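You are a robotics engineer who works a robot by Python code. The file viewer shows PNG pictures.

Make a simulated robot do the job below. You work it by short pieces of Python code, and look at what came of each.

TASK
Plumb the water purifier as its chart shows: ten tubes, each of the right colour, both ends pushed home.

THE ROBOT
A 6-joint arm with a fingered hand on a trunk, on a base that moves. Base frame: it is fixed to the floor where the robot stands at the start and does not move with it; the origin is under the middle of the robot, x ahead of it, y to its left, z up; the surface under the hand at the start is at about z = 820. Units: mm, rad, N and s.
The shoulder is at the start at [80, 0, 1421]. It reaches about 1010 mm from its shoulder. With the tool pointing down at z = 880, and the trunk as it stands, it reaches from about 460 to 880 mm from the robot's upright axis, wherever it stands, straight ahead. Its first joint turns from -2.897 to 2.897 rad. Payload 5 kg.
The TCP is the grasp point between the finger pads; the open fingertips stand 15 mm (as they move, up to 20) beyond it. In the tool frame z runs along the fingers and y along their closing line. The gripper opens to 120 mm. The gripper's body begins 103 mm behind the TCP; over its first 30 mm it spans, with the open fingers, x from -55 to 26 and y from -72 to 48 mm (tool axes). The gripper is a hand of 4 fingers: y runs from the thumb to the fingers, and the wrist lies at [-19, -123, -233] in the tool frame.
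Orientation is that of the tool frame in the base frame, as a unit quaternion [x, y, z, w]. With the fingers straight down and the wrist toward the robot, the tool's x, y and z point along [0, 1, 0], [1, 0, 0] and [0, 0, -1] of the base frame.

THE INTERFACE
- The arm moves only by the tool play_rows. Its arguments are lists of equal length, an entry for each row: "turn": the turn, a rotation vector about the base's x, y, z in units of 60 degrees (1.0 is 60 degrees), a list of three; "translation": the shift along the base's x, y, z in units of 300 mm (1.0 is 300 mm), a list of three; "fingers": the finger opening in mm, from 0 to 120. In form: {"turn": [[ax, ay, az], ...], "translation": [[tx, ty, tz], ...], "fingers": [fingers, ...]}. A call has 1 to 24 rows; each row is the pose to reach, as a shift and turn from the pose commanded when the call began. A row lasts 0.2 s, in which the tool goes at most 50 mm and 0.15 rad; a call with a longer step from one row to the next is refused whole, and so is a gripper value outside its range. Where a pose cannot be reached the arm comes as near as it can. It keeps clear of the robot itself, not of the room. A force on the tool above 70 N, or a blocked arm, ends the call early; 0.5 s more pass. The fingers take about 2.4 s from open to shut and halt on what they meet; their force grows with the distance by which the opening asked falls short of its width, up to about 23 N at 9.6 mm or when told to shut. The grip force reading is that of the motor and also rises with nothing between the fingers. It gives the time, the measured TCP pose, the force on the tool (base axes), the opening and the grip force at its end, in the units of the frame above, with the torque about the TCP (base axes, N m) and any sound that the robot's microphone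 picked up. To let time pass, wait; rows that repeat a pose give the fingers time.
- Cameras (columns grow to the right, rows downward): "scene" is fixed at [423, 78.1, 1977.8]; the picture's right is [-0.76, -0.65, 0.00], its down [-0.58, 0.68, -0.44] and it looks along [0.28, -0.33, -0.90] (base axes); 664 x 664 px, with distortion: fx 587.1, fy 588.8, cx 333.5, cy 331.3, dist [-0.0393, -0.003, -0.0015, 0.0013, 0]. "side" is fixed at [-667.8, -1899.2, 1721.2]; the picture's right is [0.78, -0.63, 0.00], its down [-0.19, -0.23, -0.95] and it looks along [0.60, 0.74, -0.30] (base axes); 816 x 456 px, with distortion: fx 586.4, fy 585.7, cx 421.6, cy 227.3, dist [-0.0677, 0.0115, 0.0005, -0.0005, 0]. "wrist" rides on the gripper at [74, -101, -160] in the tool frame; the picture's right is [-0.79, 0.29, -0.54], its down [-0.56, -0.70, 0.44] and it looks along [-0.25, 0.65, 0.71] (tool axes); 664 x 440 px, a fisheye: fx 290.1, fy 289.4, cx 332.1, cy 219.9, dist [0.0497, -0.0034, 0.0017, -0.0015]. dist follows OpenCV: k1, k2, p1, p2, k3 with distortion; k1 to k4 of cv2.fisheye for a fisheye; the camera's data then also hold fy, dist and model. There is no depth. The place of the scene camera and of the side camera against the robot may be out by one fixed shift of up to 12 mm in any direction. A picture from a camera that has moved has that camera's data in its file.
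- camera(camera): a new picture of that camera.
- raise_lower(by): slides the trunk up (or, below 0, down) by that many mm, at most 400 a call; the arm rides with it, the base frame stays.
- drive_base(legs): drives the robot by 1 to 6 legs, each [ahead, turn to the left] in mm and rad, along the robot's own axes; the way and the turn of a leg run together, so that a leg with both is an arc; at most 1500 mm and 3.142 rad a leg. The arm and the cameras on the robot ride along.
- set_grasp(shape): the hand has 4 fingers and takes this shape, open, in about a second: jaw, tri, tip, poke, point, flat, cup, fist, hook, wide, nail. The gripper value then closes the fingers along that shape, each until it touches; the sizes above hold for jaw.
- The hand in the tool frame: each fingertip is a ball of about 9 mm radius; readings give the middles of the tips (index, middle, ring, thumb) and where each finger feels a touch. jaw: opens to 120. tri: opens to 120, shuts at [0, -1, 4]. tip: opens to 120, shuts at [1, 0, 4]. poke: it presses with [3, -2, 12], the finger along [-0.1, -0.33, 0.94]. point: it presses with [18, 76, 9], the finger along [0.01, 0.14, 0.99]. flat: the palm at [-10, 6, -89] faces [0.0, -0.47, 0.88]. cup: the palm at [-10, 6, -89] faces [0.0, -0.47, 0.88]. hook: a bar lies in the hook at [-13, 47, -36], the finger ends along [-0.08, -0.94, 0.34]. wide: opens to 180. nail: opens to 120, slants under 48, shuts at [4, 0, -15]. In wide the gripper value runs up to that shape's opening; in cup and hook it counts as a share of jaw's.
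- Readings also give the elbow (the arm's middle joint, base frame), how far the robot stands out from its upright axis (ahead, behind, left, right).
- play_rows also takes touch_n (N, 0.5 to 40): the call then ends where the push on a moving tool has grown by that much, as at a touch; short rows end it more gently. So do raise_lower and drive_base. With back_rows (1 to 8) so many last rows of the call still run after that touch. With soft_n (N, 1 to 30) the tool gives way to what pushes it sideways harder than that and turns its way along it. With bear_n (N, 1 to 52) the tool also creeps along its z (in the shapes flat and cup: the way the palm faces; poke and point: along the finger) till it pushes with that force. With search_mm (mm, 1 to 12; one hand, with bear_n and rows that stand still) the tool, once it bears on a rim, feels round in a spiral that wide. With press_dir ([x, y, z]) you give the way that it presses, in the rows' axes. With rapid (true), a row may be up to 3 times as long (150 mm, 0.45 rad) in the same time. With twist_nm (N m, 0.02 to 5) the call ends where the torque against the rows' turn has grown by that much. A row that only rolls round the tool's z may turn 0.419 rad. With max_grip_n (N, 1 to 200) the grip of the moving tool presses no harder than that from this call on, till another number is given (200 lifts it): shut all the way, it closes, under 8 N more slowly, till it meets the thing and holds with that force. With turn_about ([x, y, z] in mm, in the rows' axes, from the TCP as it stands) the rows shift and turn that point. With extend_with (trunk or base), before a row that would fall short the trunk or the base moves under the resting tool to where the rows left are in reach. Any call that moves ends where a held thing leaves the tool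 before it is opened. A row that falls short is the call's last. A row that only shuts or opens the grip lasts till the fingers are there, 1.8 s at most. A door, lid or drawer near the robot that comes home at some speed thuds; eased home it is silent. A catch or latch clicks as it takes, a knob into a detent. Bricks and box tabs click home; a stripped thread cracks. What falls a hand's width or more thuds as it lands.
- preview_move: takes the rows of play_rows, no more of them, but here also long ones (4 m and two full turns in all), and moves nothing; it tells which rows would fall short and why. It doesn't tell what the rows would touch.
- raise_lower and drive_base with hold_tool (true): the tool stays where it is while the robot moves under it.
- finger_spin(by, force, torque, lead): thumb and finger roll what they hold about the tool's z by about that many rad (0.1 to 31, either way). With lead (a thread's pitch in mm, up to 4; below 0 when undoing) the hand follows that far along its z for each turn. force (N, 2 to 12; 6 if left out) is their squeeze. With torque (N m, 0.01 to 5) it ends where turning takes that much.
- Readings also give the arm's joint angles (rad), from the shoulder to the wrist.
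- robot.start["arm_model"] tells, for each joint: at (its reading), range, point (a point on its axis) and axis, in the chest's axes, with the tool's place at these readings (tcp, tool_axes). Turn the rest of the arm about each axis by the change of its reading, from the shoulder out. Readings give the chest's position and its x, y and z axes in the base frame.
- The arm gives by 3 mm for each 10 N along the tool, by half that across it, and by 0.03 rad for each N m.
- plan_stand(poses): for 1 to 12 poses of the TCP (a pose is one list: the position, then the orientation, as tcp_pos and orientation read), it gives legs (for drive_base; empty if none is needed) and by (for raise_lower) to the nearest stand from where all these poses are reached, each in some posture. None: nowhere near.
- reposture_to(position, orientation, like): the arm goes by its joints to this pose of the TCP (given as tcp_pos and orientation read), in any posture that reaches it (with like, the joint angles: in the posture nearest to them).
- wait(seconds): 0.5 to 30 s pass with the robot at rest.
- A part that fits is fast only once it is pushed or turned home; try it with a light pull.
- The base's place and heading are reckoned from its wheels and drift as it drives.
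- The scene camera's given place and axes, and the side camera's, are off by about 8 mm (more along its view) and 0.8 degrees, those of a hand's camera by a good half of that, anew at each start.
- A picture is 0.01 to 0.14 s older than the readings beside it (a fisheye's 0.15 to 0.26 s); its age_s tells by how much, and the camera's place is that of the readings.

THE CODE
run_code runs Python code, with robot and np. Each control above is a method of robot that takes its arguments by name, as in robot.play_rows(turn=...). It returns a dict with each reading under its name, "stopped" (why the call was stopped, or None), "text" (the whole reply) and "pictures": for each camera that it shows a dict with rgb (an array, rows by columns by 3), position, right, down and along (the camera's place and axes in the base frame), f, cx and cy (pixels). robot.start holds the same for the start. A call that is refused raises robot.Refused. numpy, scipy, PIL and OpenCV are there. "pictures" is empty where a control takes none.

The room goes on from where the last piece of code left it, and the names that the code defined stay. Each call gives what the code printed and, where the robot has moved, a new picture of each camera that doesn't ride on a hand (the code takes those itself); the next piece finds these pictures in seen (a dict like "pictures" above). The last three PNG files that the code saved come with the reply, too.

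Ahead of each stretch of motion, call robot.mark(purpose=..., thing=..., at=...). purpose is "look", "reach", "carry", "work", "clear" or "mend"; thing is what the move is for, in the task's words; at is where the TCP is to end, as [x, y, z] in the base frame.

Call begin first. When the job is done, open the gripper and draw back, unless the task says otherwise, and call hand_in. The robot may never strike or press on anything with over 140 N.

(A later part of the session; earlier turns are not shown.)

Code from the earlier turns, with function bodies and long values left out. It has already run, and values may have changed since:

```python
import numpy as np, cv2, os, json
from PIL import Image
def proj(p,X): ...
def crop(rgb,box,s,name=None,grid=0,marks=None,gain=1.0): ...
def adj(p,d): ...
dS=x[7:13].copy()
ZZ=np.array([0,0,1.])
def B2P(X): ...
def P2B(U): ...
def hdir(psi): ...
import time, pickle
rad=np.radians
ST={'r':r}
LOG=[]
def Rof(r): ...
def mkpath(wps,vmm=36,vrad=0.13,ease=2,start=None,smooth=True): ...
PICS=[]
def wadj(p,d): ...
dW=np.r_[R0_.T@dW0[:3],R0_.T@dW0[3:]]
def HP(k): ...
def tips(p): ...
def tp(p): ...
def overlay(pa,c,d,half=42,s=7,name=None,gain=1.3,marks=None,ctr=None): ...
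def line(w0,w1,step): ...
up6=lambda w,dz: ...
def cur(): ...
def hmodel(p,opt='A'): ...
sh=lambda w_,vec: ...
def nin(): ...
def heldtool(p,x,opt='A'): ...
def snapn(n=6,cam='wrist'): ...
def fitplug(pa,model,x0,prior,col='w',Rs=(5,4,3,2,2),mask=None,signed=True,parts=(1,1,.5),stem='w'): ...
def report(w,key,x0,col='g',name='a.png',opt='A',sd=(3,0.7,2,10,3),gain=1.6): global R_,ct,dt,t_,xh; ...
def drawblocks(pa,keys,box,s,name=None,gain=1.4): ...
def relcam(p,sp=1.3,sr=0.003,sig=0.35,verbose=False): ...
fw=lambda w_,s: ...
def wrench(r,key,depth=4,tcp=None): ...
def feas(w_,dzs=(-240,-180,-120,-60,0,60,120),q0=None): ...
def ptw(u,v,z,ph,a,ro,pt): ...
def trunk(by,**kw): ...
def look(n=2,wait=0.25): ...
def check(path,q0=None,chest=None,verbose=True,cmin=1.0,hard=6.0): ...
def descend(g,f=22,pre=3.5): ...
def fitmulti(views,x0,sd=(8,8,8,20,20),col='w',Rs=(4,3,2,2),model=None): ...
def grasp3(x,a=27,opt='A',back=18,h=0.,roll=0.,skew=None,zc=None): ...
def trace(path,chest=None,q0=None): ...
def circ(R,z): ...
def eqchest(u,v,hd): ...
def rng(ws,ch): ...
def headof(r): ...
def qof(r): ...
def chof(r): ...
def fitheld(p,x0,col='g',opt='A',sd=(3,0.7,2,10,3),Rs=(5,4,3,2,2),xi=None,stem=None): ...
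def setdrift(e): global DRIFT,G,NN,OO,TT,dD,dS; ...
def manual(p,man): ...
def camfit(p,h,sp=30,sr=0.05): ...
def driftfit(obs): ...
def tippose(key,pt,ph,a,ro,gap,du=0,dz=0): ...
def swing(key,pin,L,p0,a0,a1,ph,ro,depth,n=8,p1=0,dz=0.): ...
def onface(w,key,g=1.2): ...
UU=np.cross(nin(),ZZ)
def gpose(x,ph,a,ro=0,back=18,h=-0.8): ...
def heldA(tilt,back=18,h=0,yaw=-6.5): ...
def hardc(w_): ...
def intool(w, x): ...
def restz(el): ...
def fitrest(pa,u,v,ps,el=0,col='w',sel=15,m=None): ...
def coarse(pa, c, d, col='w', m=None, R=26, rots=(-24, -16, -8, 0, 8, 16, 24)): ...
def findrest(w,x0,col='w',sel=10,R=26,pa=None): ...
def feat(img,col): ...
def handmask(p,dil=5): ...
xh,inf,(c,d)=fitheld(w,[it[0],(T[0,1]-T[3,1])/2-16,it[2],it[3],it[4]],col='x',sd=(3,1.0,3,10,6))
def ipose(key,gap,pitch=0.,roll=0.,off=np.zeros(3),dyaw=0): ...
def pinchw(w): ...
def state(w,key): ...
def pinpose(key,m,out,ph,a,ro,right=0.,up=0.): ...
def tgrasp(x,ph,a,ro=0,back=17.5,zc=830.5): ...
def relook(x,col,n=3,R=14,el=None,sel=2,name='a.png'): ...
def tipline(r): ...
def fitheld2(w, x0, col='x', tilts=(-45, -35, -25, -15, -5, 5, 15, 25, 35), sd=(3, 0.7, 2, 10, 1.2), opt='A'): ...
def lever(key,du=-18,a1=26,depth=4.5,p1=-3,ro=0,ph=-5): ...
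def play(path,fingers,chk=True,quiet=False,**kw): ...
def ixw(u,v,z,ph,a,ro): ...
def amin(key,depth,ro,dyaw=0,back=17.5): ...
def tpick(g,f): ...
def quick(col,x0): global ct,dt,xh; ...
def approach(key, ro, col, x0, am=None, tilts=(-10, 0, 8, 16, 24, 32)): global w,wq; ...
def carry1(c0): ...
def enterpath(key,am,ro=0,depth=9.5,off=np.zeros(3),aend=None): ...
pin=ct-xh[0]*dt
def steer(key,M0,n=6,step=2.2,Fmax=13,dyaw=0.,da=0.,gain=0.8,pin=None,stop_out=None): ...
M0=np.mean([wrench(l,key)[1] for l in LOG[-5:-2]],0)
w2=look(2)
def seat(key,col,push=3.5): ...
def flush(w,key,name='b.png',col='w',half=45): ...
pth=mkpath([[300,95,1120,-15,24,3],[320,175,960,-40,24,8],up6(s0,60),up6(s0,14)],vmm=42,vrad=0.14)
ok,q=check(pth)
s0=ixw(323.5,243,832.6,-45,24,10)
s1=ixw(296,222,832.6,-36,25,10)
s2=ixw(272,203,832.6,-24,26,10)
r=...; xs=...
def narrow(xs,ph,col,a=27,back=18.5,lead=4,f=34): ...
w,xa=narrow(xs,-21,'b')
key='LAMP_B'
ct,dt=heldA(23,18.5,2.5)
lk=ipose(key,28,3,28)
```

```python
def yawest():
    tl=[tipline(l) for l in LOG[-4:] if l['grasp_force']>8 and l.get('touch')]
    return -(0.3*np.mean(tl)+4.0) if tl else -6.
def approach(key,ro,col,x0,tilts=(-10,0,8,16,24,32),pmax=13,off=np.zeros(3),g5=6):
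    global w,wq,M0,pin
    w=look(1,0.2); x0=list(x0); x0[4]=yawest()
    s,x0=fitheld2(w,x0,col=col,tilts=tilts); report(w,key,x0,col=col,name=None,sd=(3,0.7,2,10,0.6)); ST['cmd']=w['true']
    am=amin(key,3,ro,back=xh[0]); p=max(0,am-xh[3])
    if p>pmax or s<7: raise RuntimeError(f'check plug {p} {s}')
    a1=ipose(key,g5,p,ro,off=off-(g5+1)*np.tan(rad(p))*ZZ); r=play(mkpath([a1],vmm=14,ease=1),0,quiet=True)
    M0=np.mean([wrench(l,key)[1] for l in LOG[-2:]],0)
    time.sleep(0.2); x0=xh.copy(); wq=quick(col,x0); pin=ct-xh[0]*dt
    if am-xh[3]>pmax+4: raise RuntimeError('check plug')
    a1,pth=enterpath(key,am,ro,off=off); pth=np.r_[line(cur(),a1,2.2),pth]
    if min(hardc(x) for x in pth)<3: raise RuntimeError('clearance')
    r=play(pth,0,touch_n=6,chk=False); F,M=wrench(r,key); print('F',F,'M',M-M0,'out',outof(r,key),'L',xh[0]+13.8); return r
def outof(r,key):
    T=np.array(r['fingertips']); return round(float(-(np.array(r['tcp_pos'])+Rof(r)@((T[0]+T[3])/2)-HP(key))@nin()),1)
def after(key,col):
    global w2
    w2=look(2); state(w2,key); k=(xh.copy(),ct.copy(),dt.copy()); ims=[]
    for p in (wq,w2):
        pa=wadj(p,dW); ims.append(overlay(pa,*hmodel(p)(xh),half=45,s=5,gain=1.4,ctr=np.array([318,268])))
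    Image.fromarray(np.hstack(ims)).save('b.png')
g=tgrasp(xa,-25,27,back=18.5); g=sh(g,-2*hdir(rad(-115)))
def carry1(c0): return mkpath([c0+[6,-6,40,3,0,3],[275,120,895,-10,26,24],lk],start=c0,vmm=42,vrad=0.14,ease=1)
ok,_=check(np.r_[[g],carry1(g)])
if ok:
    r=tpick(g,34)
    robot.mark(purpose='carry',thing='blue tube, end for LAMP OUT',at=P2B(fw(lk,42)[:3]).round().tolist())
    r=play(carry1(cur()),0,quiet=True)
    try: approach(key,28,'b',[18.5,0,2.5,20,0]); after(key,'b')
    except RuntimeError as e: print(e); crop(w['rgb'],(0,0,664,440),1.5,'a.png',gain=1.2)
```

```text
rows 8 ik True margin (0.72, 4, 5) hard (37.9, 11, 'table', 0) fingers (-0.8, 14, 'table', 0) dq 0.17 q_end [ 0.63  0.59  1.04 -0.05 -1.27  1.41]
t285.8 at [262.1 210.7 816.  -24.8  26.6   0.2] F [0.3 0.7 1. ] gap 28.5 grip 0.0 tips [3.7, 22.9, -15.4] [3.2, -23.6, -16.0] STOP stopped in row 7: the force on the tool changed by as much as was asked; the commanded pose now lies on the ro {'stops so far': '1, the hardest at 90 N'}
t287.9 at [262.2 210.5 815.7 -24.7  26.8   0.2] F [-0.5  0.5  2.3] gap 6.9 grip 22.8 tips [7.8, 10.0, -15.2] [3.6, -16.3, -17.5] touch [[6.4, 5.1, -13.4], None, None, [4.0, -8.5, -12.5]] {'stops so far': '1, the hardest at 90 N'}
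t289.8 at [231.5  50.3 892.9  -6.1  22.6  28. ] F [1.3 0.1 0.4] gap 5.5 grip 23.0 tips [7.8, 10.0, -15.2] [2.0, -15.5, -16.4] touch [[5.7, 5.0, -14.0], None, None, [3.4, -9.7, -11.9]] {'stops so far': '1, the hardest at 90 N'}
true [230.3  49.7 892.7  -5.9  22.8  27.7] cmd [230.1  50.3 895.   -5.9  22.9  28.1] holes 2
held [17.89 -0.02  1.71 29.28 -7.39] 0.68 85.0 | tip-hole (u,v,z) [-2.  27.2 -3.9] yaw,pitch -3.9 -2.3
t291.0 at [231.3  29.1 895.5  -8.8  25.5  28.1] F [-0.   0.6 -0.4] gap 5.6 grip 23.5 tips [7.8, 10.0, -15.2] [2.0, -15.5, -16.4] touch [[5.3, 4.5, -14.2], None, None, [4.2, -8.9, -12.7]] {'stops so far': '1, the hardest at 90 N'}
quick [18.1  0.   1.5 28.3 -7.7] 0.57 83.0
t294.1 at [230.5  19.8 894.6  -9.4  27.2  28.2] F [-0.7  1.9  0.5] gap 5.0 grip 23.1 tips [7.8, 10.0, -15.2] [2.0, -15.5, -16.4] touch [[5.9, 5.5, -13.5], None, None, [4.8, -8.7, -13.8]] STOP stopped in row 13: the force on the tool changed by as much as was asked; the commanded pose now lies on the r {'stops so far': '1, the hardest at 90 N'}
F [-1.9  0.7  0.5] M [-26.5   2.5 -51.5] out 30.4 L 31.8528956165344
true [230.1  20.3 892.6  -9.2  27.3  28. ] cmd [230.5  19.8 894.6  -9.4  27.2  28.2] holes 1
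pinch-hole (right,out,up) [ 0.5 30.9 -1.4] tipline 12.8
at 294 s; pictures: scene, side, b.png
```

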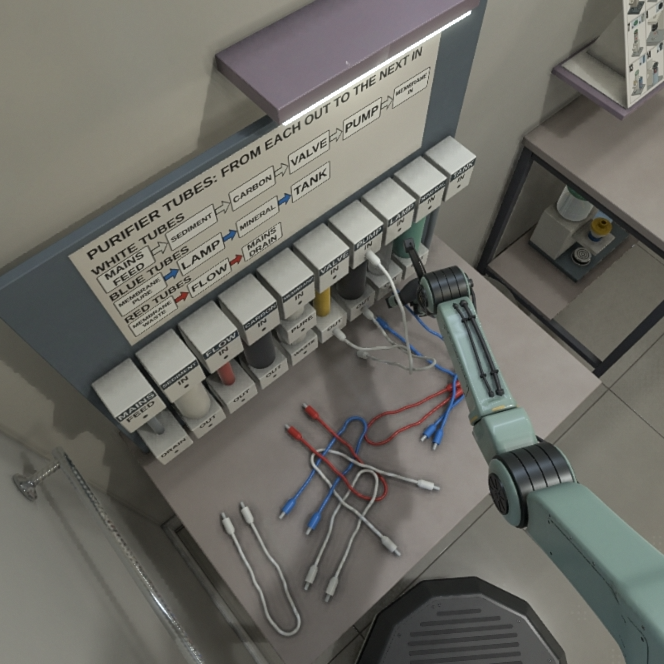

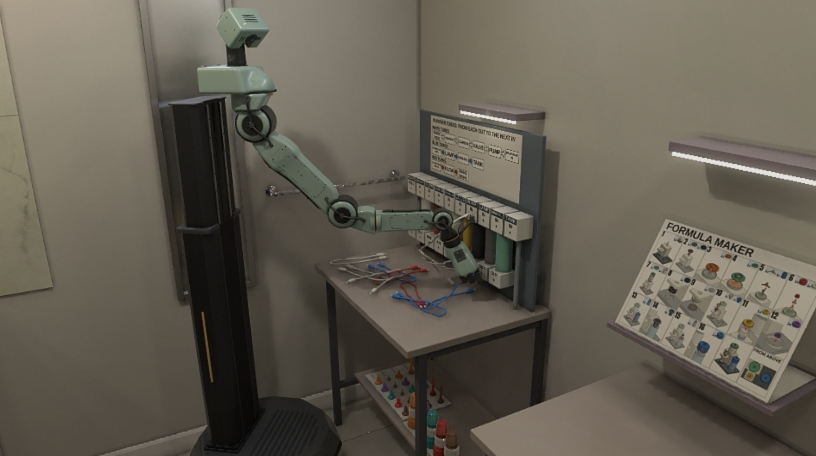

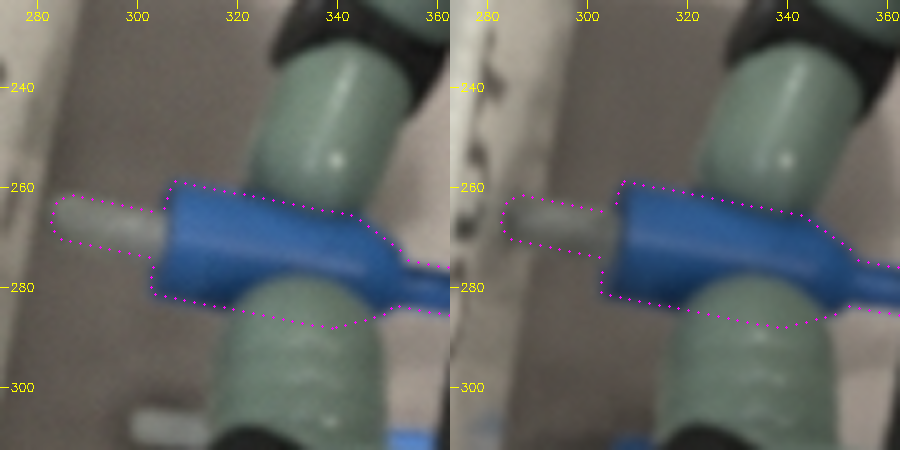

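```python
w2=look(4); relcam(w2,verbose=True); im=report(w2,key,xh,col='b',name='b.png',sd=(3,0.7,2,10,0.6),gain=1.8); off=onface(w2,key,0.0)
drawblocks(w2['cam'],['PUMP_B','LAMP_B','MIN_B'],(200,130,380,400),4,name='a.png',gain=1.6)
print(w['holes'].keys()); relcam(w,verbose=True); crop(w['rgb'],(0,0,664,440),1.5,'c.png',gain=1.2,marks=[tuple(v) for v in w['holes'].values()]);
```

```text
true [230.1  20.3 892.6  -9.2  27.3  28. ] cmd [230.5  19.8 894.6  -9.4  27.2  28.2] holes 1
edges {np.str_('TR'): (0.52, 9), np.str_('TL'): (0.22, 16), np.str_('BF'): (-0.22, 14)} e [ 0.45  0.56 -0.94 -0.    0.11  0.16] sd [1.01 0.79 0.6 ]
held [17.63  0.06  1.75 27.5  -7.69] 0.58 77.0 | tip-hole (u,v,z) [ 0.9 -0.6 -1.1] yaw,pitch 2.2 3.5
tip on face at [0.8 0.  1.6] further along ray by -2.7
dict_keys(['LAMP_B', 'MIN_B'])
edges {np.str_('TR'): (0.5, 13), np.str_('FL'): (-0.39, 10), np.str_('BF'): (-0.25, 23), np.str_('TL'): (0.38, 19), np.str_('FR'): (-0.84, 8)} e [ 1.76  1.71  0.09 -0.03  0.14  0.19] sd [0.91 0.7  0.49]
at 294 s; pictures: b.png, a.png, c.png
```

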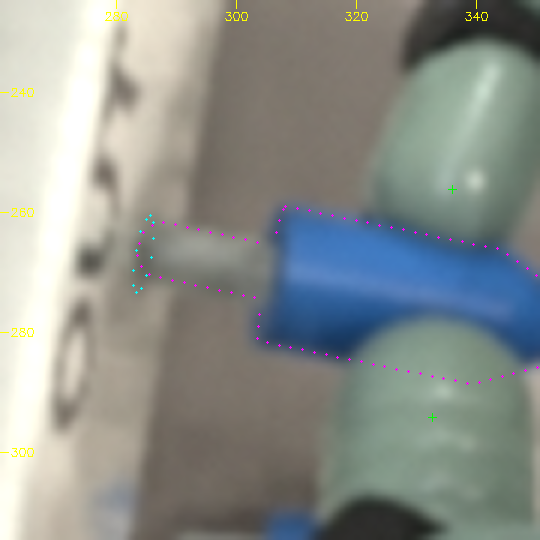

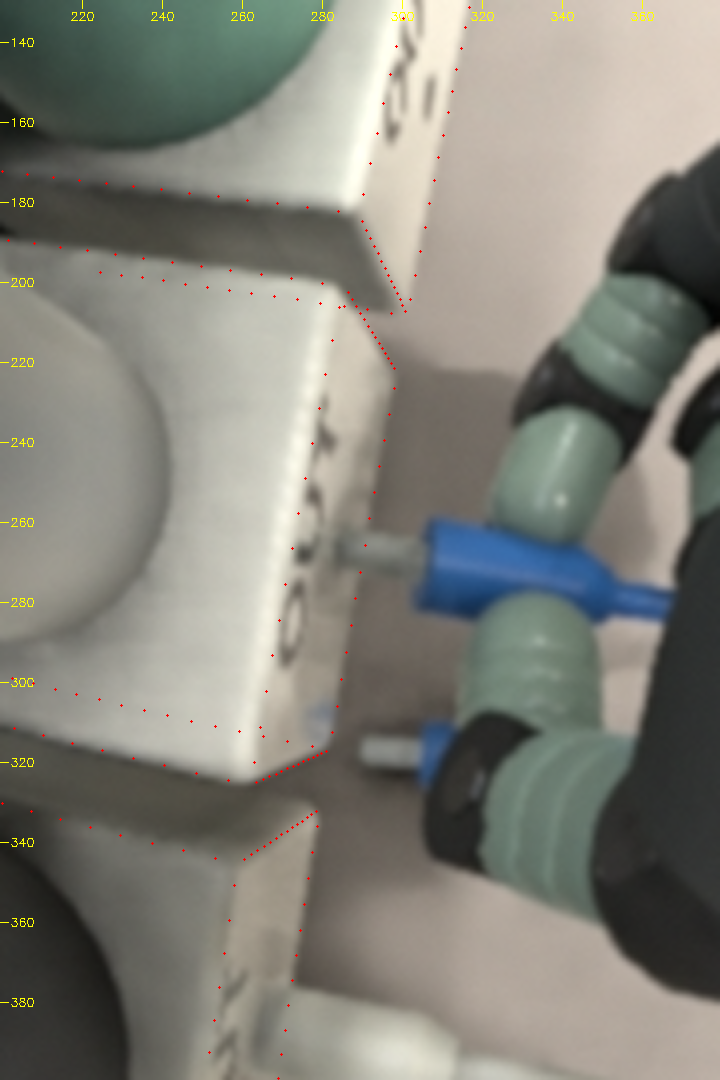

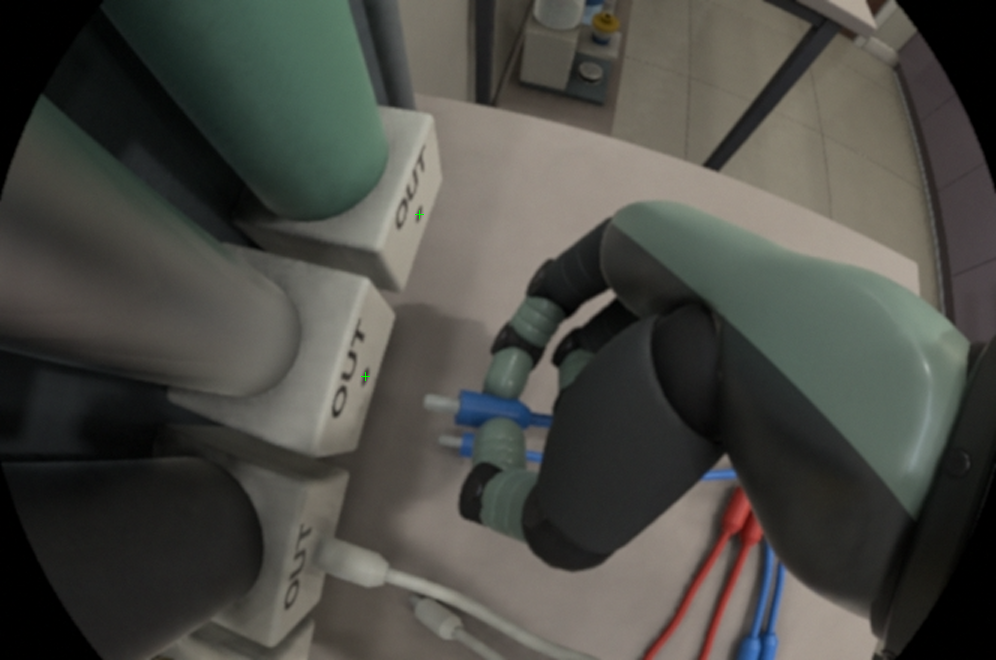

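```python
def retry(key,du,dz,fwd=9.5,tn=4.5):
    c0=cur(); a1=sh(c0,-2.2*nin()+0.5*(du*UU+dz*ZZ)); a2=sh(c0,-1.8*nin()+du*UU+dz*ZZ)
    r=play([a1,a2],0,chk=False); r=play(line(a2,fw(a2,fwd),1.2),0,touch_n=tn,chk=False); F,M=wrench(r,key); print('F',F,'M',M-M0,'out',outof(r,key),'L',xh[0]+13.8); return r
retry(key,-0.7,-2.0); after(key,'b'); report(w2,key,xh,col='b',name='a.png',sd=(3,0.7,2,10,0.6),gain=1.8);
```

```text
t294.9 at [229.3  21.8 892.4  -9.4  27.2  28.3] F [-0.3  0.3  0.1] gap 5.0 grip 22.9 tips [7.8, 10.0, -15.2] [2.0, -15.5, -16.4] touch [[6.3, 5.2, -13.6], None, None, [4.1, -8.7, -13.6]] {'stops so far': '1, the hardest at 90 N'}
t296.3 at [228.7  20.2 892.   -9.5  27.3  28.4] F [ 0.8  1.7 -0.1] gap 4.9 grip 23.0 tips [7.8, 10.0, -15.2] [2.0, -15.5, -16.4] touch [[6.4, 5.3, -12.5], None, None, [3.6, -8.6, -12.9]] STOP stopped in row 4: the force on the tool changed by as much as was asked; the commanded pose now lies on the ro {'stops so far': '1, the hardest at 90 N'}
F [-1.7 -0.8 -0.1] M [-45.5 -13.5   9.5] out 30.8 L 31.427958942500332
true [228.4  20.3 890.5  -9.3  27.5  28.4] cmd [228.7  20.2 892.   -9.5  27.3  28.4] holes 0
pinch-hole (right,out,up) [-1.2 30.9 -3.6] tipline 12.8
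held [17.85  0.17  1.75 26.23 -7.7 ] 0.52 77.0 | tip-hole (u,v,z) [-0.3 -0.7 -2.6] yaw,pitch 2.9 4.7
at 296 s; pictures: scene, side, b.png, a.png
```

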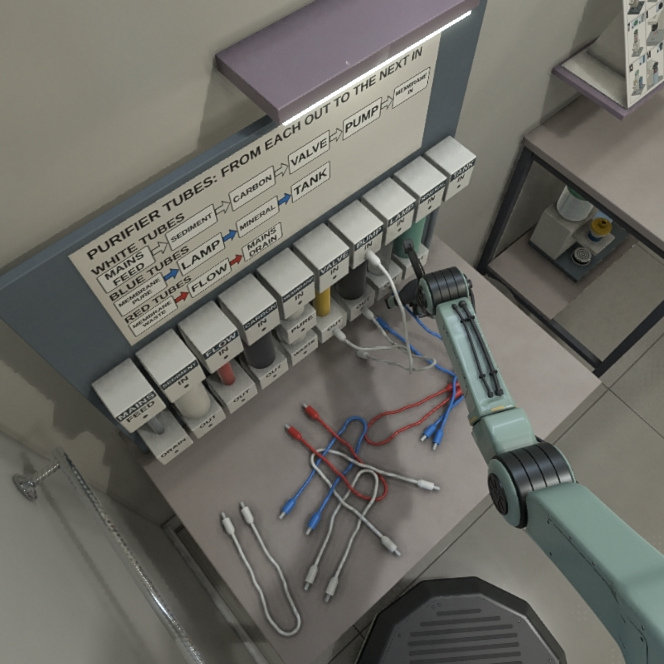

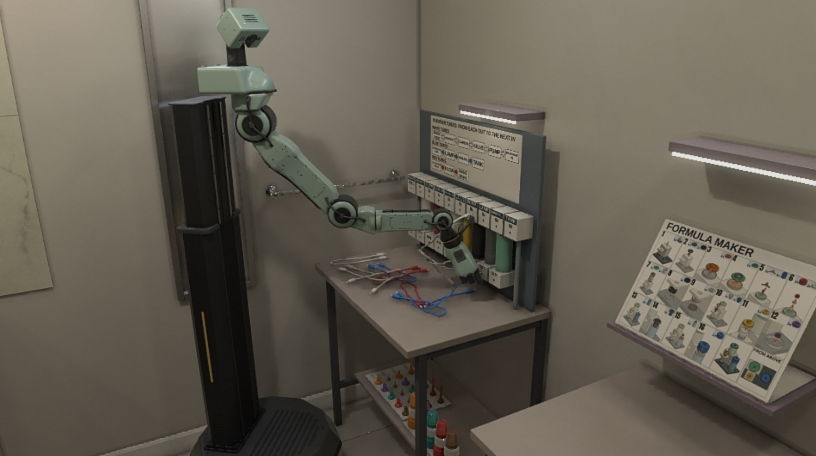

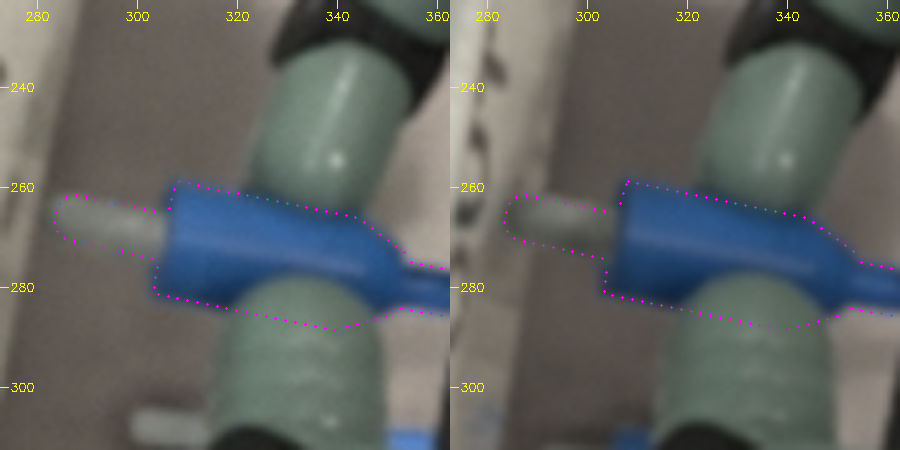

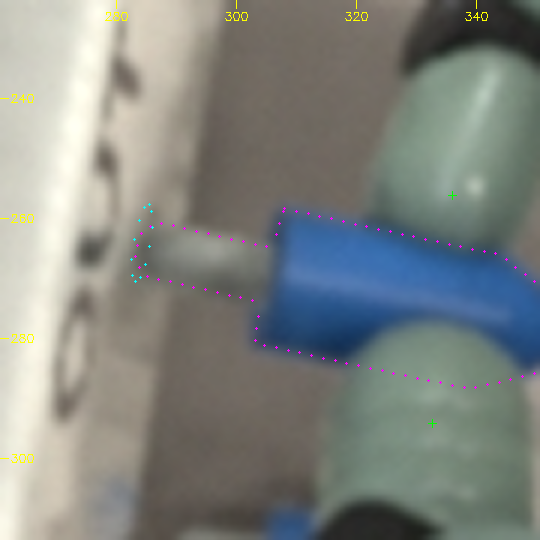

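```python
retry(key,0.2,3.3); after(key,'b'); report(w2,key,xh,col='b',name='a.png',sd=(3,0.7,2,10,0.6),gain=1.8);
```

```text
t297.0 at [229.7  21.3 896.9  -9.5  27.2  28.1] F [ 0.4 -0.4 -0.8] gap 4.9 grip 23.7 tips [7.8, 10.0, -15.2] [2.0, -15.5, -16.4] touch [[5.8, 4.9, -13.9], None, None, [4.8, -8.3, -13.1]] {'stops so far': '1, the hardest at 90 N'}
t298.5 at [228.7  22.  895.8  -9.4  27.2  28.2] F [0.5 1.4 0.2] gap 5.0 grip 22.9 tips [7.8, 10.0, -15.2] [3.0, -15.8, -15.6] touch [[6.3, 4.6, -14.1], None, None, [5.4, -9.3, -13.2]] STOP stopped in row 5: the force on the tool changed by as much as was asked; the commanded pose now lies on the ro {'stops so far': '1, the hardest at 90 N'}
F [-1.4 -0.5  0.2] M [-27.5  -2.5  18.5] out 32.0 L 31.653618896677223
true [228.2  21.1 894.5  -9.3  27.4  28.3] cmd [228.7  22.  895.8  -9.4  27.2  28.2] holes 0
pinch-hole (right,out,up) [-1.5 31.1  0.4] tipline 10.5
held [17.7   0.3   1.72 23.27 -7.71] 0.51 76.0 | tip-hole (u,v,z) [ 0.3 -0.3  2.7] yaw,pitch 4.2 7.2
at 299 s; pictures: scene, side, b.png, a.png
```

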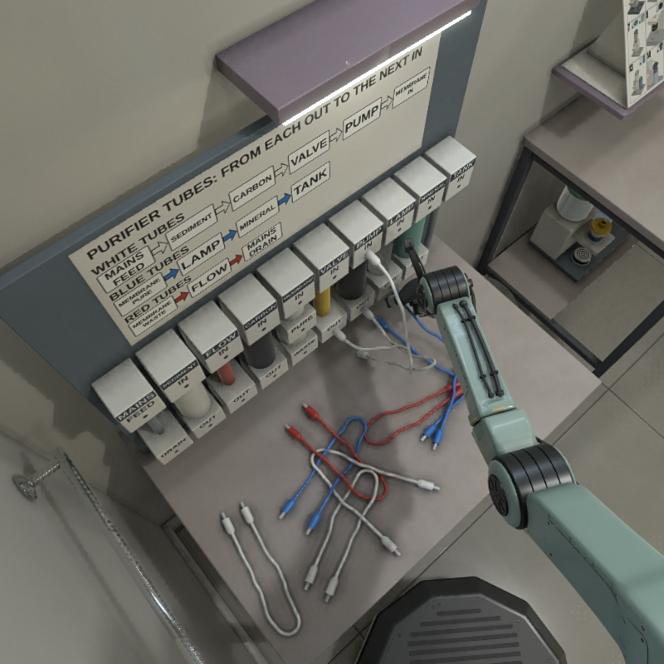

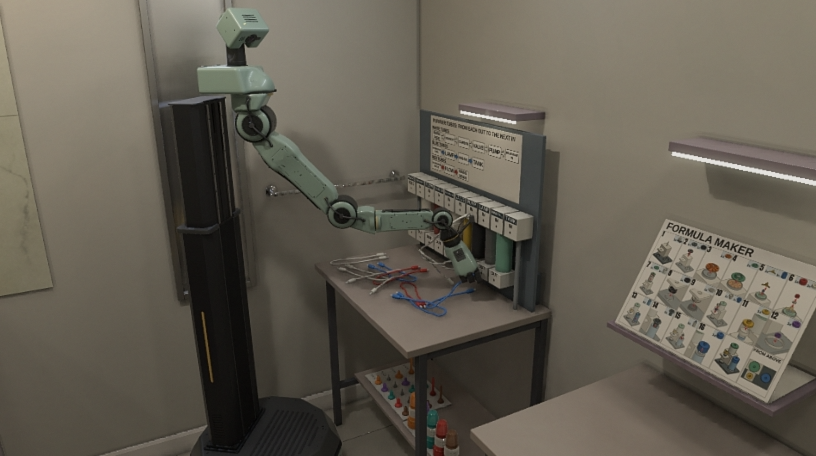

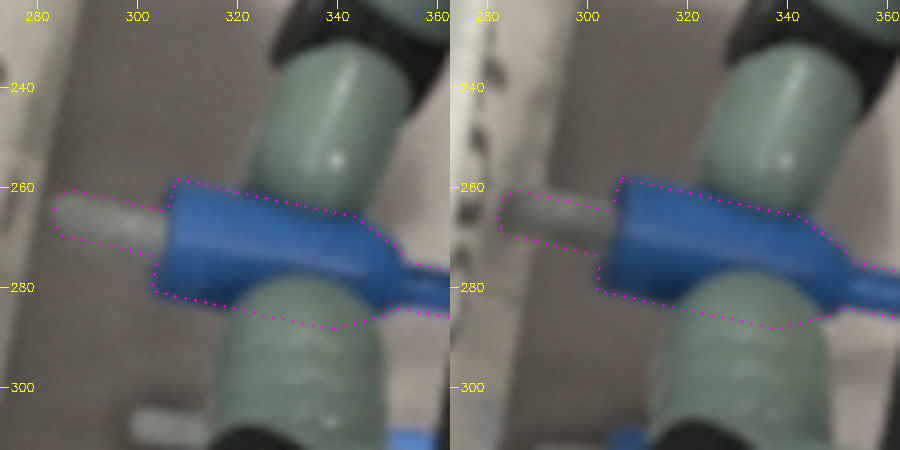

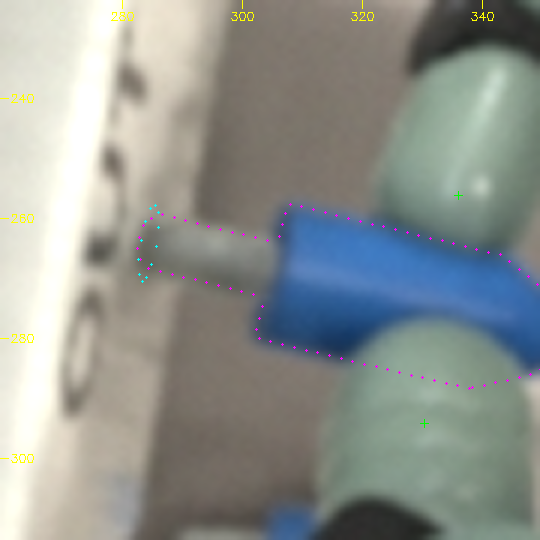

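```python
w2=look(8)
def hfree(p,x0,col,sdy=15):
    pa=wadj(p,dW); f=hmodel(p); x0=np.array(x0,float); x=x0
    x,inf=fitplug(pa,f,x0,lambda x:1.5*(x-x0)/np.array([3,0.7,3,15,sdy]),col=col,stem='g',mask=handmask(p,3),Rs=(3,2,2),parts=(1,1,.0))
    print(x.round(1),inf['rms'],inf['W'],inf['sd'].round(1)); return x,inf
for p in (w,wq,w2):
    for y in (-4,-8,-12,-16):
        hfree(p,[17.8,0,1.7,26+(y+7.7)*1.3,y],'b',0.2)
    hfree(p,[17.8,0,1.7,24,-8],'b'); print()
crop(w2['rgb'],(262,235,372,305),9,'a.png',gain=2.0,grid=10);
```

```text
true [228.2  21.1 894.5  -9.3  27.4  28.3] cmd [228.7  22.  895.8  -9.4  27.2  28.2] holes 0
[17.8  0.1  2.  34.2 -4. ] 0.75 79.0 [0.3 0.4 0.7 1.  0.1]
[17.8  0.   1.9 27.8 -8. ] 0.65 82.0 [0.2 0.4 0.7 0.9 0.1]
[ 17.8   0.1   1.8  22.1 -12. ] 0.62 84.0 [0.2 0.4 0.7 1.  0.1]
[ 17.3   0.1   2.   14.7 -16. ] 0.69 84.0 [0.3 0.4 0.7 1.  0.1]
[ 18.1  -0.    1.6  21.7 -12.3] 0.55 83.0 [0.2 0.4 0.7 2.5 1.5]

[18.   0.   1.5 34.1 -4. ] 0.62 79.0 [0.3 0.4 0.7 0.9 0.1]
[18.  -0.   1.4 27.9 -8. ] 0.57 81.0 [0.2 0.4 0.7 0.9 0.1]
[ 18.1   0.1   1.3  21.9 -12. ] 0.52 82.0 [0.2 0.4 0.7 0.9 0.1]
[ 17.5   0.1   1.6  14.  -16. ] 0.55 81.0 [0.2 0.4 0.7 1.  0.1]
[ 18.4   0.    1.2  21.7 -12.2] 0.47 83.0 [0.2 0.4 0.7 2.6 1.5]

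[17.5  0.1  1.6 28.9 -4. ] 0.49 75.0 [0.2 0.4 0.7 1.  0.1]
[17.7  0.2  1.5 22.8 -8. ] 0.45 76.0 [0.2 0.4 0.7 0.9 0.1]
[ 17.    0.2   1.7  15.2 -12. ] 0.45 75.0 [0.2 0.4 0.7 1.  0.1]
[ 16.5   0.2   1.7   7.4 -16. ] 0.42 72.0 [0.3 0.4 0.7 1.1 0.1]
[17.8  0.1  1.4 24.  -7.5] 0.45 76.0 [0.4 0.4 0.7 4.  2.2]
at 299 s; pictures: a.png
```

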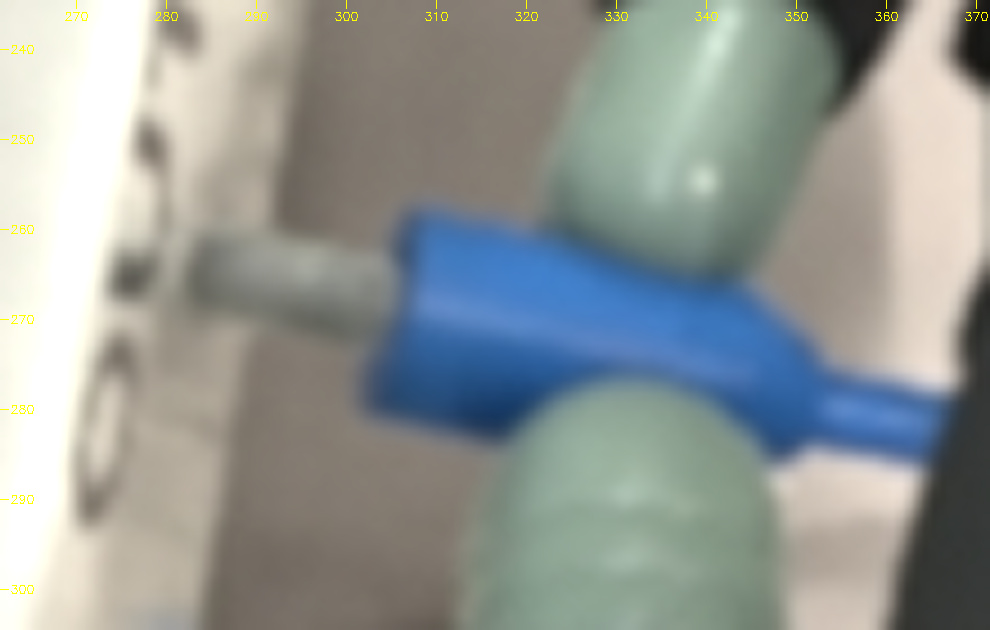

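```python
def yawest():
    tl=[tipline(l) for l in LOG[-4:] if l['grasp_force']>8 and l.get('touch')]
    return -(0.85*np.mean(tl)+0.8) if tl else -6.
report(w2,key,[17.5,0.1,1.6,17,-11],col='b',name=None,sd=(3,0.7,2,10,0.6)); ST['cmd']=(w2['true']+cur())/2
am=amin(key,3,28,dyaw=0,back=xh[0]); p=am-xh[3]; a0=ipose(key,7,p,28,off=-8*np.tan(rad(p))*ZZ); print(am,p,a0)
r=play(mkpath([fw(cur(),-4),a0],vmm=5,vrad=0.08,ease=0),0,chk=False); time.sleep(0.2)
wq=snapn(3); x,inf=hfree(wq,[17.5,0.1,1.6,17,yawest()],'b',1.5); xh=x; ct,dt=heldtool(wq,xh); pin=ct-xh[0]*dt
a1,pth=enterpath(key,am,28); pth=np.r_[line(cur(),a1,2.2),pth]; print([round(hardc(x),1) for x in pth], pth[-1])
if min(hardc(x) for x in pth)>2:
    r=play(pth,0,touch_n=6,chk=False); F,M=wrench(r,key); print('F',F,'M',M-M0,'out',outof(r,key),'L',xh[0]+13.8); after(key,'b')
```

```text
held [ 17.16   0.27   1.77  17.33 -11.  ] 0.45 77.0 | tip-hole (u,v,z) [0.1 0.7 6.2] yaw,pitch 3.9 13.8
26 8.667439859620913 [229.71  29.63 889.82  -7.98  21.22  28.97]
t299.6 at [231.1  27.8 890.4  -8.3  21.1  28.8] F [ 0.3 -0.  -0.2] gap 5.0 grip 23.0 tips [8.3, 9.4, -14.1] [3.9, -16.1, -16.4] touch [[7.9, 5.0, -14.4], None, None, [5.4, -9.2, -13.7]] {'stops so far': '1, the hardest at 90 N'}
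[ 17.1   0.3   1.6  12.  -10.3] 0.55 80.0 [0.2 0.4 0.7 1.9 0.9]
[np.float64(13.9), np.float64(13.8), np.float64(13.7), np.float64(12.7), np.float64(11.7), np.float64(10.7), np.float64(9.7), np.float64(8.7), np.float64(10.3), np.float64(11.9), np.float64(13.5), np.float64(15.2), np.float64(16.8), np.float64(18.4), np.float64(18.5), np.float64(18.7), np.float64(18.9), np.float64(19.0)] [229.88  12.69 895.3   -5.18  28.    29.44]
t302.4 at [231.1  22.8 888.8  -4.7  22.   29.3] F [ 0.6  1.5 -0.4] gap 4.9 grip 23.4 tips [4.8, 11.4, -13.9] [2.9, -15.6, -15.9] touch [[4.4, 5.2, -13.3], None, None, [3.1, -9.1, -12.9]] STOP stopped in row 9: the force on the tool changed by as much as was asked; the commanded pose now lies on the ro {'stops so far': '1, the hardest at 90 N'}
F [-1.5 -0.6 -0.4] M [  2.5   4.5 -10.5] out 32.2 L 30.853163502924605
true [229.7  22.3 886.4  -4.4  22.5  29.4] cmd [231.1  22.8 888.8  -4.7  22.   29.3] holes 0
pinch-hole (right,out,up) [ 0.8 31.8 -9. ] tipline 4.0
at 303 s; pictures: scene, side, b.png
```

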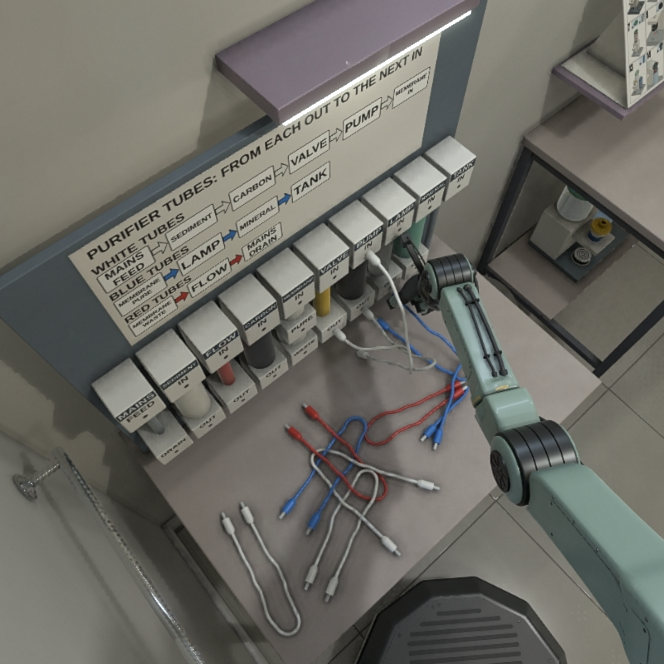

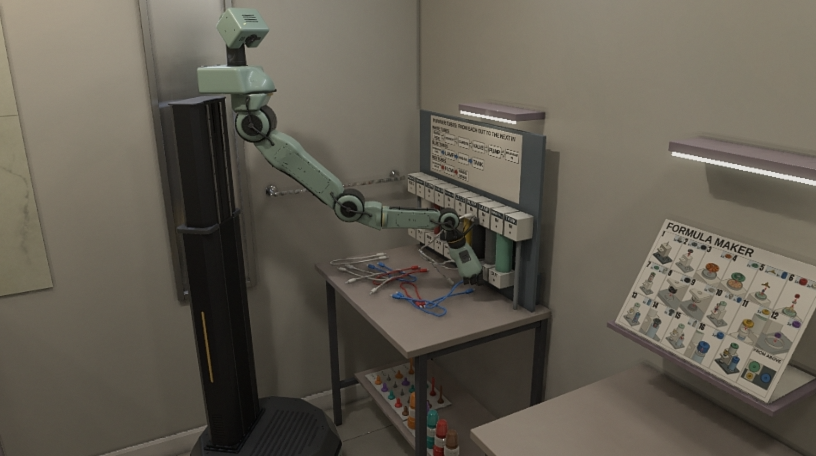

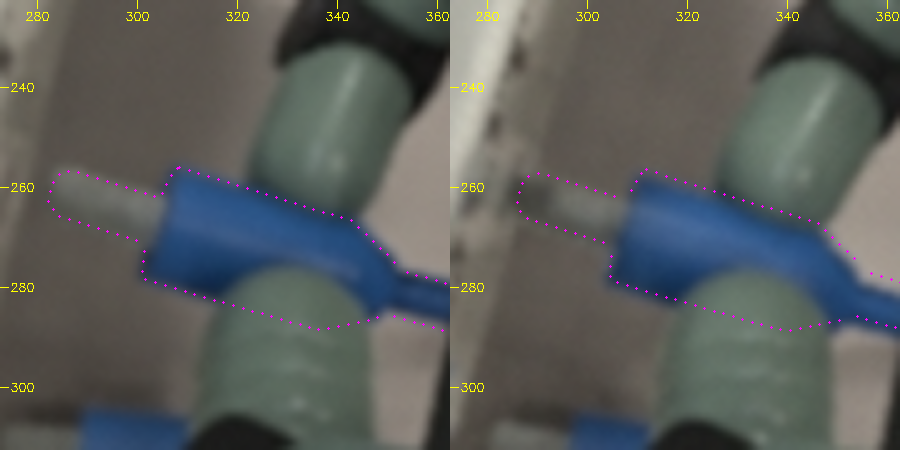

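```python
import inspect,time
w=look(3)
im=Image.fromarray(w['rgb'].astype(np.uint8)).resize((1328,880),Image.LANCZOS); im.save('a.png')
report(w,'LAMP_B',xh,col='b',name='b.png',sd=(3,0.7,3,15,15))
state(w,'LAMP_B'); print(w['r']['fingertips'],w['r']['wrist_force'],w['r']['grasp_force'],w['r']['finger_gap'])
S=robot.camera(camera='scene')['pictures']['scene']
Image.fromarray(S['rgb']).resize((1328,1328),Image.LANCZOS).save('c.png')
```

```text
true [229.7  22.3 886.4  -4.4  22.5  29.4] cmd [231.1  22.8 888.8  -4.7  22.   29.3] holes 0
held [ 16.1    0.32   3.73   8.59 -10.13] 0.48 74.0 | tip-hole (u,v,z) [ 0.4  2.2 -3.6] yaw,pitch 1.9 16.7
pinch-hole (right,out,up) [ 0.8 31.8 -9. ] tipline 4.0
[[4.8, 11.4, -13.9], [-10.9, -2.2, -69.5], [-33.3, -6.2, -76.7], [2.9, -15.6, -15.9]] [-1.6, -0.4, -0.4] 23.4 4.9
at 303 s; pictures: a.png, b.png, c.png
```

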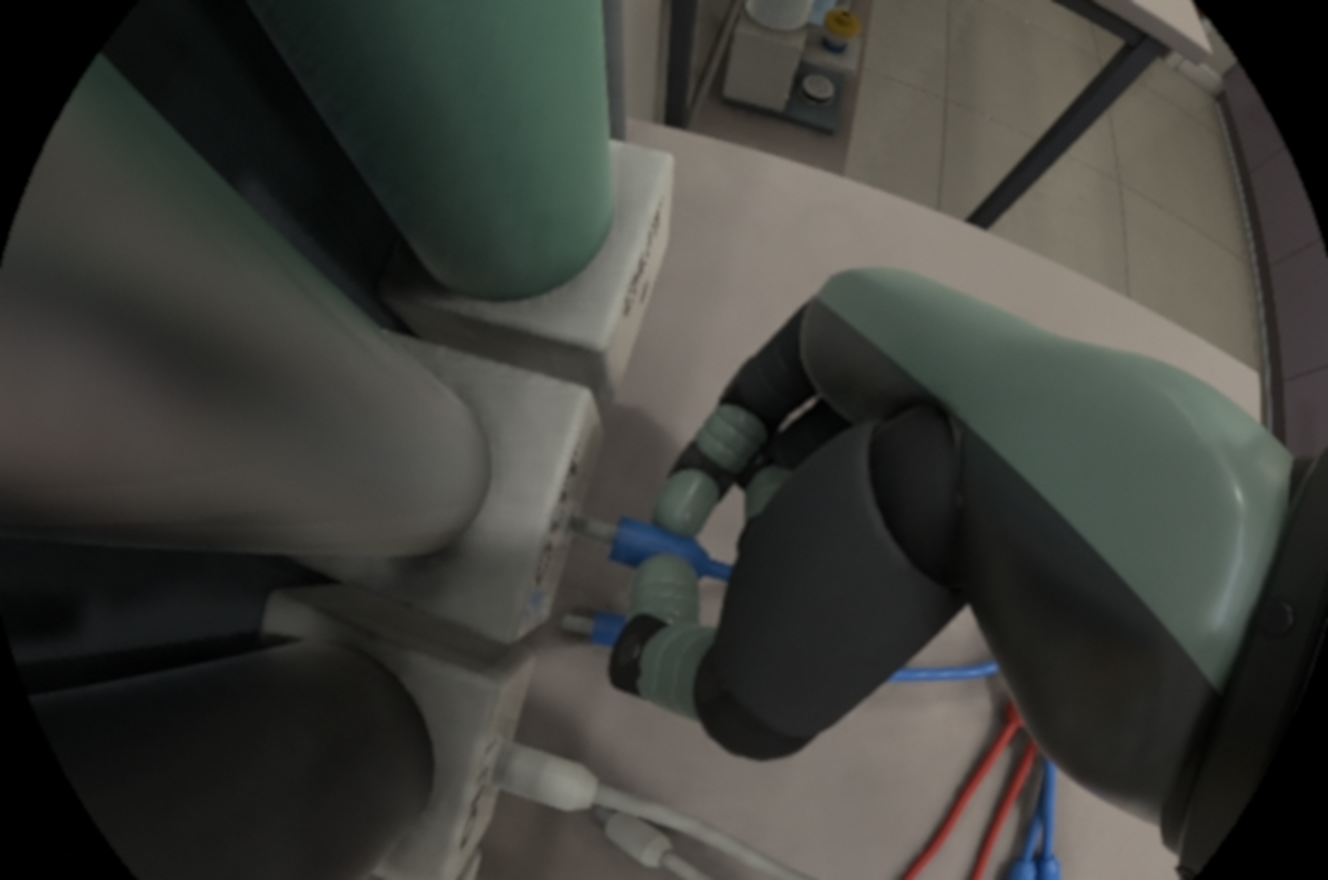

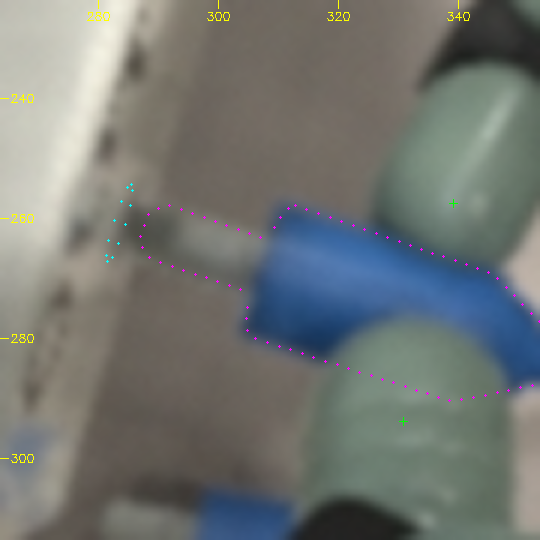

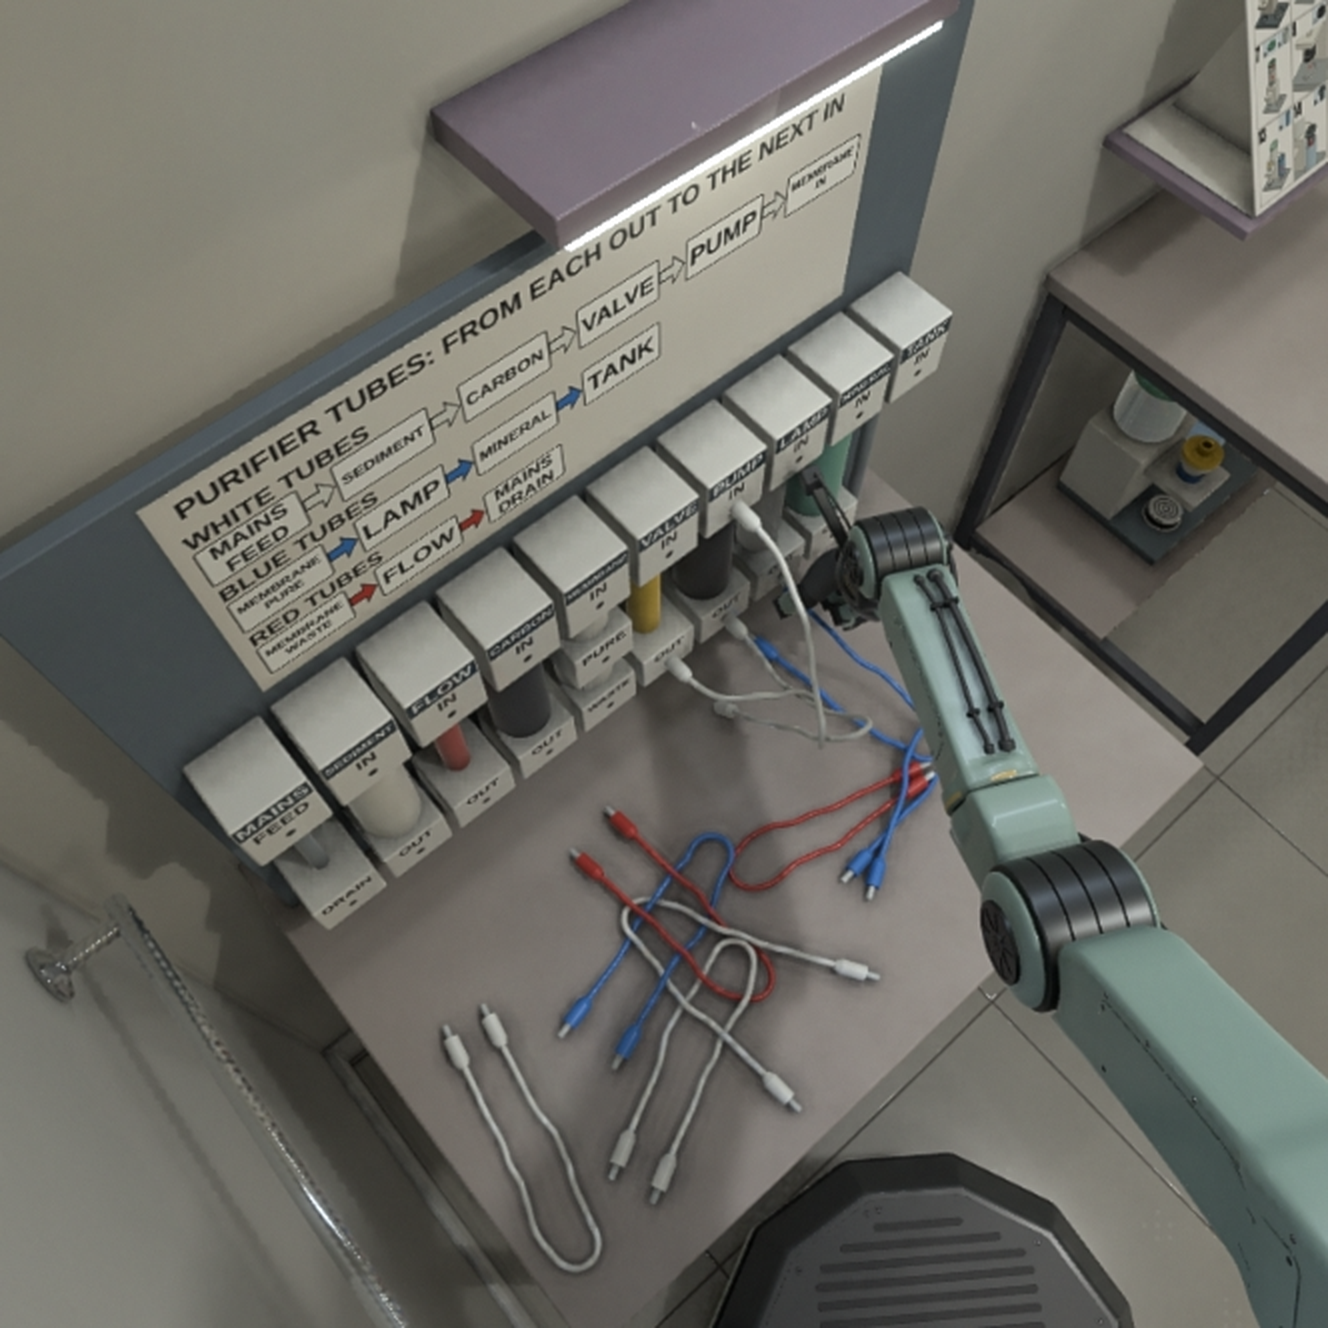

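```python
w=look(12,0)
pa=wadj(w,dW); pr=w['cam']; th=np.linspace(0,6.28,16,endpoint=False)
ring=proj(pr,HP('LAMP_B')+3.2*np.outer(np.cos(th),UU)+3.2*np.outer(np.sin(th),ZZ))
def zoom(p,box,s,lo=40,hi=150):
    a=p['rgb'][box[1]:box[3],box[0]:box[2]]; a=np.clip((a-lo)/(hi-lo),0,1)*255
    return cv2.resize(a.astype(np.uint8),None,fx=s,fy=s,interpolation=cv2.INTER_CUBIC)
box=(265,235,325,290); s=12
A=zoom(w,box,s); B=A.copy()
for q in ring: cv2.circle(B,tuple(np.round((q-box[:2]+.5)*s-.5).astype(int).tolist()),2,(0,255,255),-1)
Image.fromarray(np.hstack([A,B])).save('a.png')
ims=[]
for p in PICS[-12:-2]:
    z=zoom(p,(260,225,350,300),3); cv2.putText(z,str(p['r']['time']),(3,12),0,0.45,(255,255,0),1); ims.append(z)
Image.fromarray(np.vstack([np.hstack(ims[:5]),np.hstack(ims[5:])])).save('b.png')
for l in LOG[-22:]:
    F,M=wrench(l,'LAMP_B',depth=0); T=np.array(l['fingertips']); P=np.array(l['tcp_pos'])+Rof(l)@((T[0]+T[3])/2)-HP('LAMP_B')
    print(l['time'],'F',F,'M',M,'pinch',np.array([P@UU,-P@nin(),P[2]]).round(1),'gap',l['finger_gap'],l['grasp_force'],'tl',round(tipline(l),1),'dz',round(T[0,2]-T[3,2],1),l['stopped'] and l['stopped'][:20])
```

```text
true [229.7  22.3 886.5  -4.4  22.5  29.4] cmd [231.1  22.8 888.8  -4.7  22.   29.3] holes 0
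270.2 F [-10.1   3.8  -2.2] M [ -926. -2049.   756.] pinch [-77.7  15.7 206.9] gap 4.5 23.0 tl 6.9 dz 3.3 None
270.8 F [-10.    1.7  -1.4] M [ -439. -1954.   785.] pinch [-77.3  13.2 206.3] gap 4.5 23.1 tl 6.9 dz 3.3 None
271.1 F [-14.8   3.8  -1.3] M [ -866. -2932.  1114.] pinch [-75.7  13.6 207.1] gap 4.6 22.7 tl 6.9 dz 3.3 None
271.9 F [ 0.7  0.5 -2.4] M [-282.  141.   -3.] pinch [-77.5  14.2 206.2] gap 4.6 23.3 tl 3.5 dz 3.8 None
272.3 F [-3.7  1.5 -4.2] M [-600. -767.  347.] pinch [-77.6  14.  206.3] gap 4.6 23.1 tl 3.5 dz 3.8 None
274.2 F [-0.5  0.1  0. ] M [-10. -86.  43.] pinch [-75.3  15.6 204.8] gap 25.1 0.1 tl 1.7 dz 2.9 None
275.5 F [-0.6  0.4 -1.4] M [-248. -222.    8.] pinch [-84.1  95.8 241.8] gap 28.2 0.1 tl 0.1 dz 1.6 None
278.3 F [-0.3  0.2  0.2] M [-15.  69. -64.] pinch [ 60.5 218.5 -53.6] gap 70.1 0.2 tl 0.6 dz 0.2 None
279.6 F [ 0.  -0.3 -0.3] M [-19. -91.  47.] pinch [ 56.6 217.1 -67.5] gap 70.1 0.0 tl 0.6 dz 0.2 None
281.1 F [0.2 0.4 0.3] M [ 20.  40. -85.] pinch [ -2.5 190.9 -68.1] gap 70.1 0.0 tl 0.6 dz 0.2 None
283.7 F [-0.4  0.   0. ] M [ 11.  58. -20.] pinch [ 24.  222.3 -73.6] gap 34.3 0.1 tl 0.1 dz 0.7 None
285.8 F [-0.7 -0.3  1. ] M [-59. 370.  76.] pinch [ 26.4 221.  -78.1] gap 28.5 0.0 tl 0.6 dz 0.6 stopped in row 7: th
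287.9 F [-0.5  0.5  2.3] M [  25.  551. -131.] pinch [ 24.6 218.1 -76.8] gap 6.9 22.8 tl 9.1 dz 2.3 None
289.8 F [-0.1 -1.3  0.4] M [11.  9. 56.] pinch [ 2.3 59.3 -1. ] gap 5.5 23.0 tl 12.8 dz 1.2 None
291.0 F [-0.6  0.  -0.4] M [ 26. -52.  -9.] pinch [ 1.8 39.2  1.5] gap 5.6 23.5 tl 12.8 dz 1.2 None
294.1 F [-1.9  0.7  0.5] M [ -8. -21. -22.] pinch [ 0.9 30.4  0.5] gap 5.0 23.1 tl 12.8 dz 1.2 stopped in row 13: t
294.9 F [-0.3  0.3  0.1] M [-32. -17.  34.] pinch [-0.3 32.4 -1.7] gap 5.0 22.9 tl 12.8 dz 1.2 None
296.3 F [-1.7 -0.8 -0.1] M [-27. -35.  33.] pinch [-0.9 30.8 -2.1] gap 4.9 23.0 tl 12.8 dz 1.2 stopped in row 4: th
297.0 F [ 0.4 -0.4 -0.8] M [-10. -17.  28.] pinch [ 0.1 31.9  2.9] gap 4.9 23.7 tl 12.8 dz 1.2 None
298.5 F [-1.4 -0.5  0.2] M [ -9. -25.  43.] pinch [-1.  32.   1.7] gap 5.0 22.9 tl 10.5 dz 0.4 stopped in row 5: th
299.6 F [ 0.  -0.3 -0.2] M [-30.  19.  10.] pinch [ 1.7 35.3 -3.3] gap 5.0 23.0 tl 9.8 dz 2.3 None
302.4 F [-1.5 -0.6 -0.4] M [ 21. -15.  13.] pinch [ 2.2 32.2 -6.6] gap 4.9 23.4 tl 4.0 dz 2.0 stopped in row 9: th
at 303 s; pictures: a.png, b.png
```

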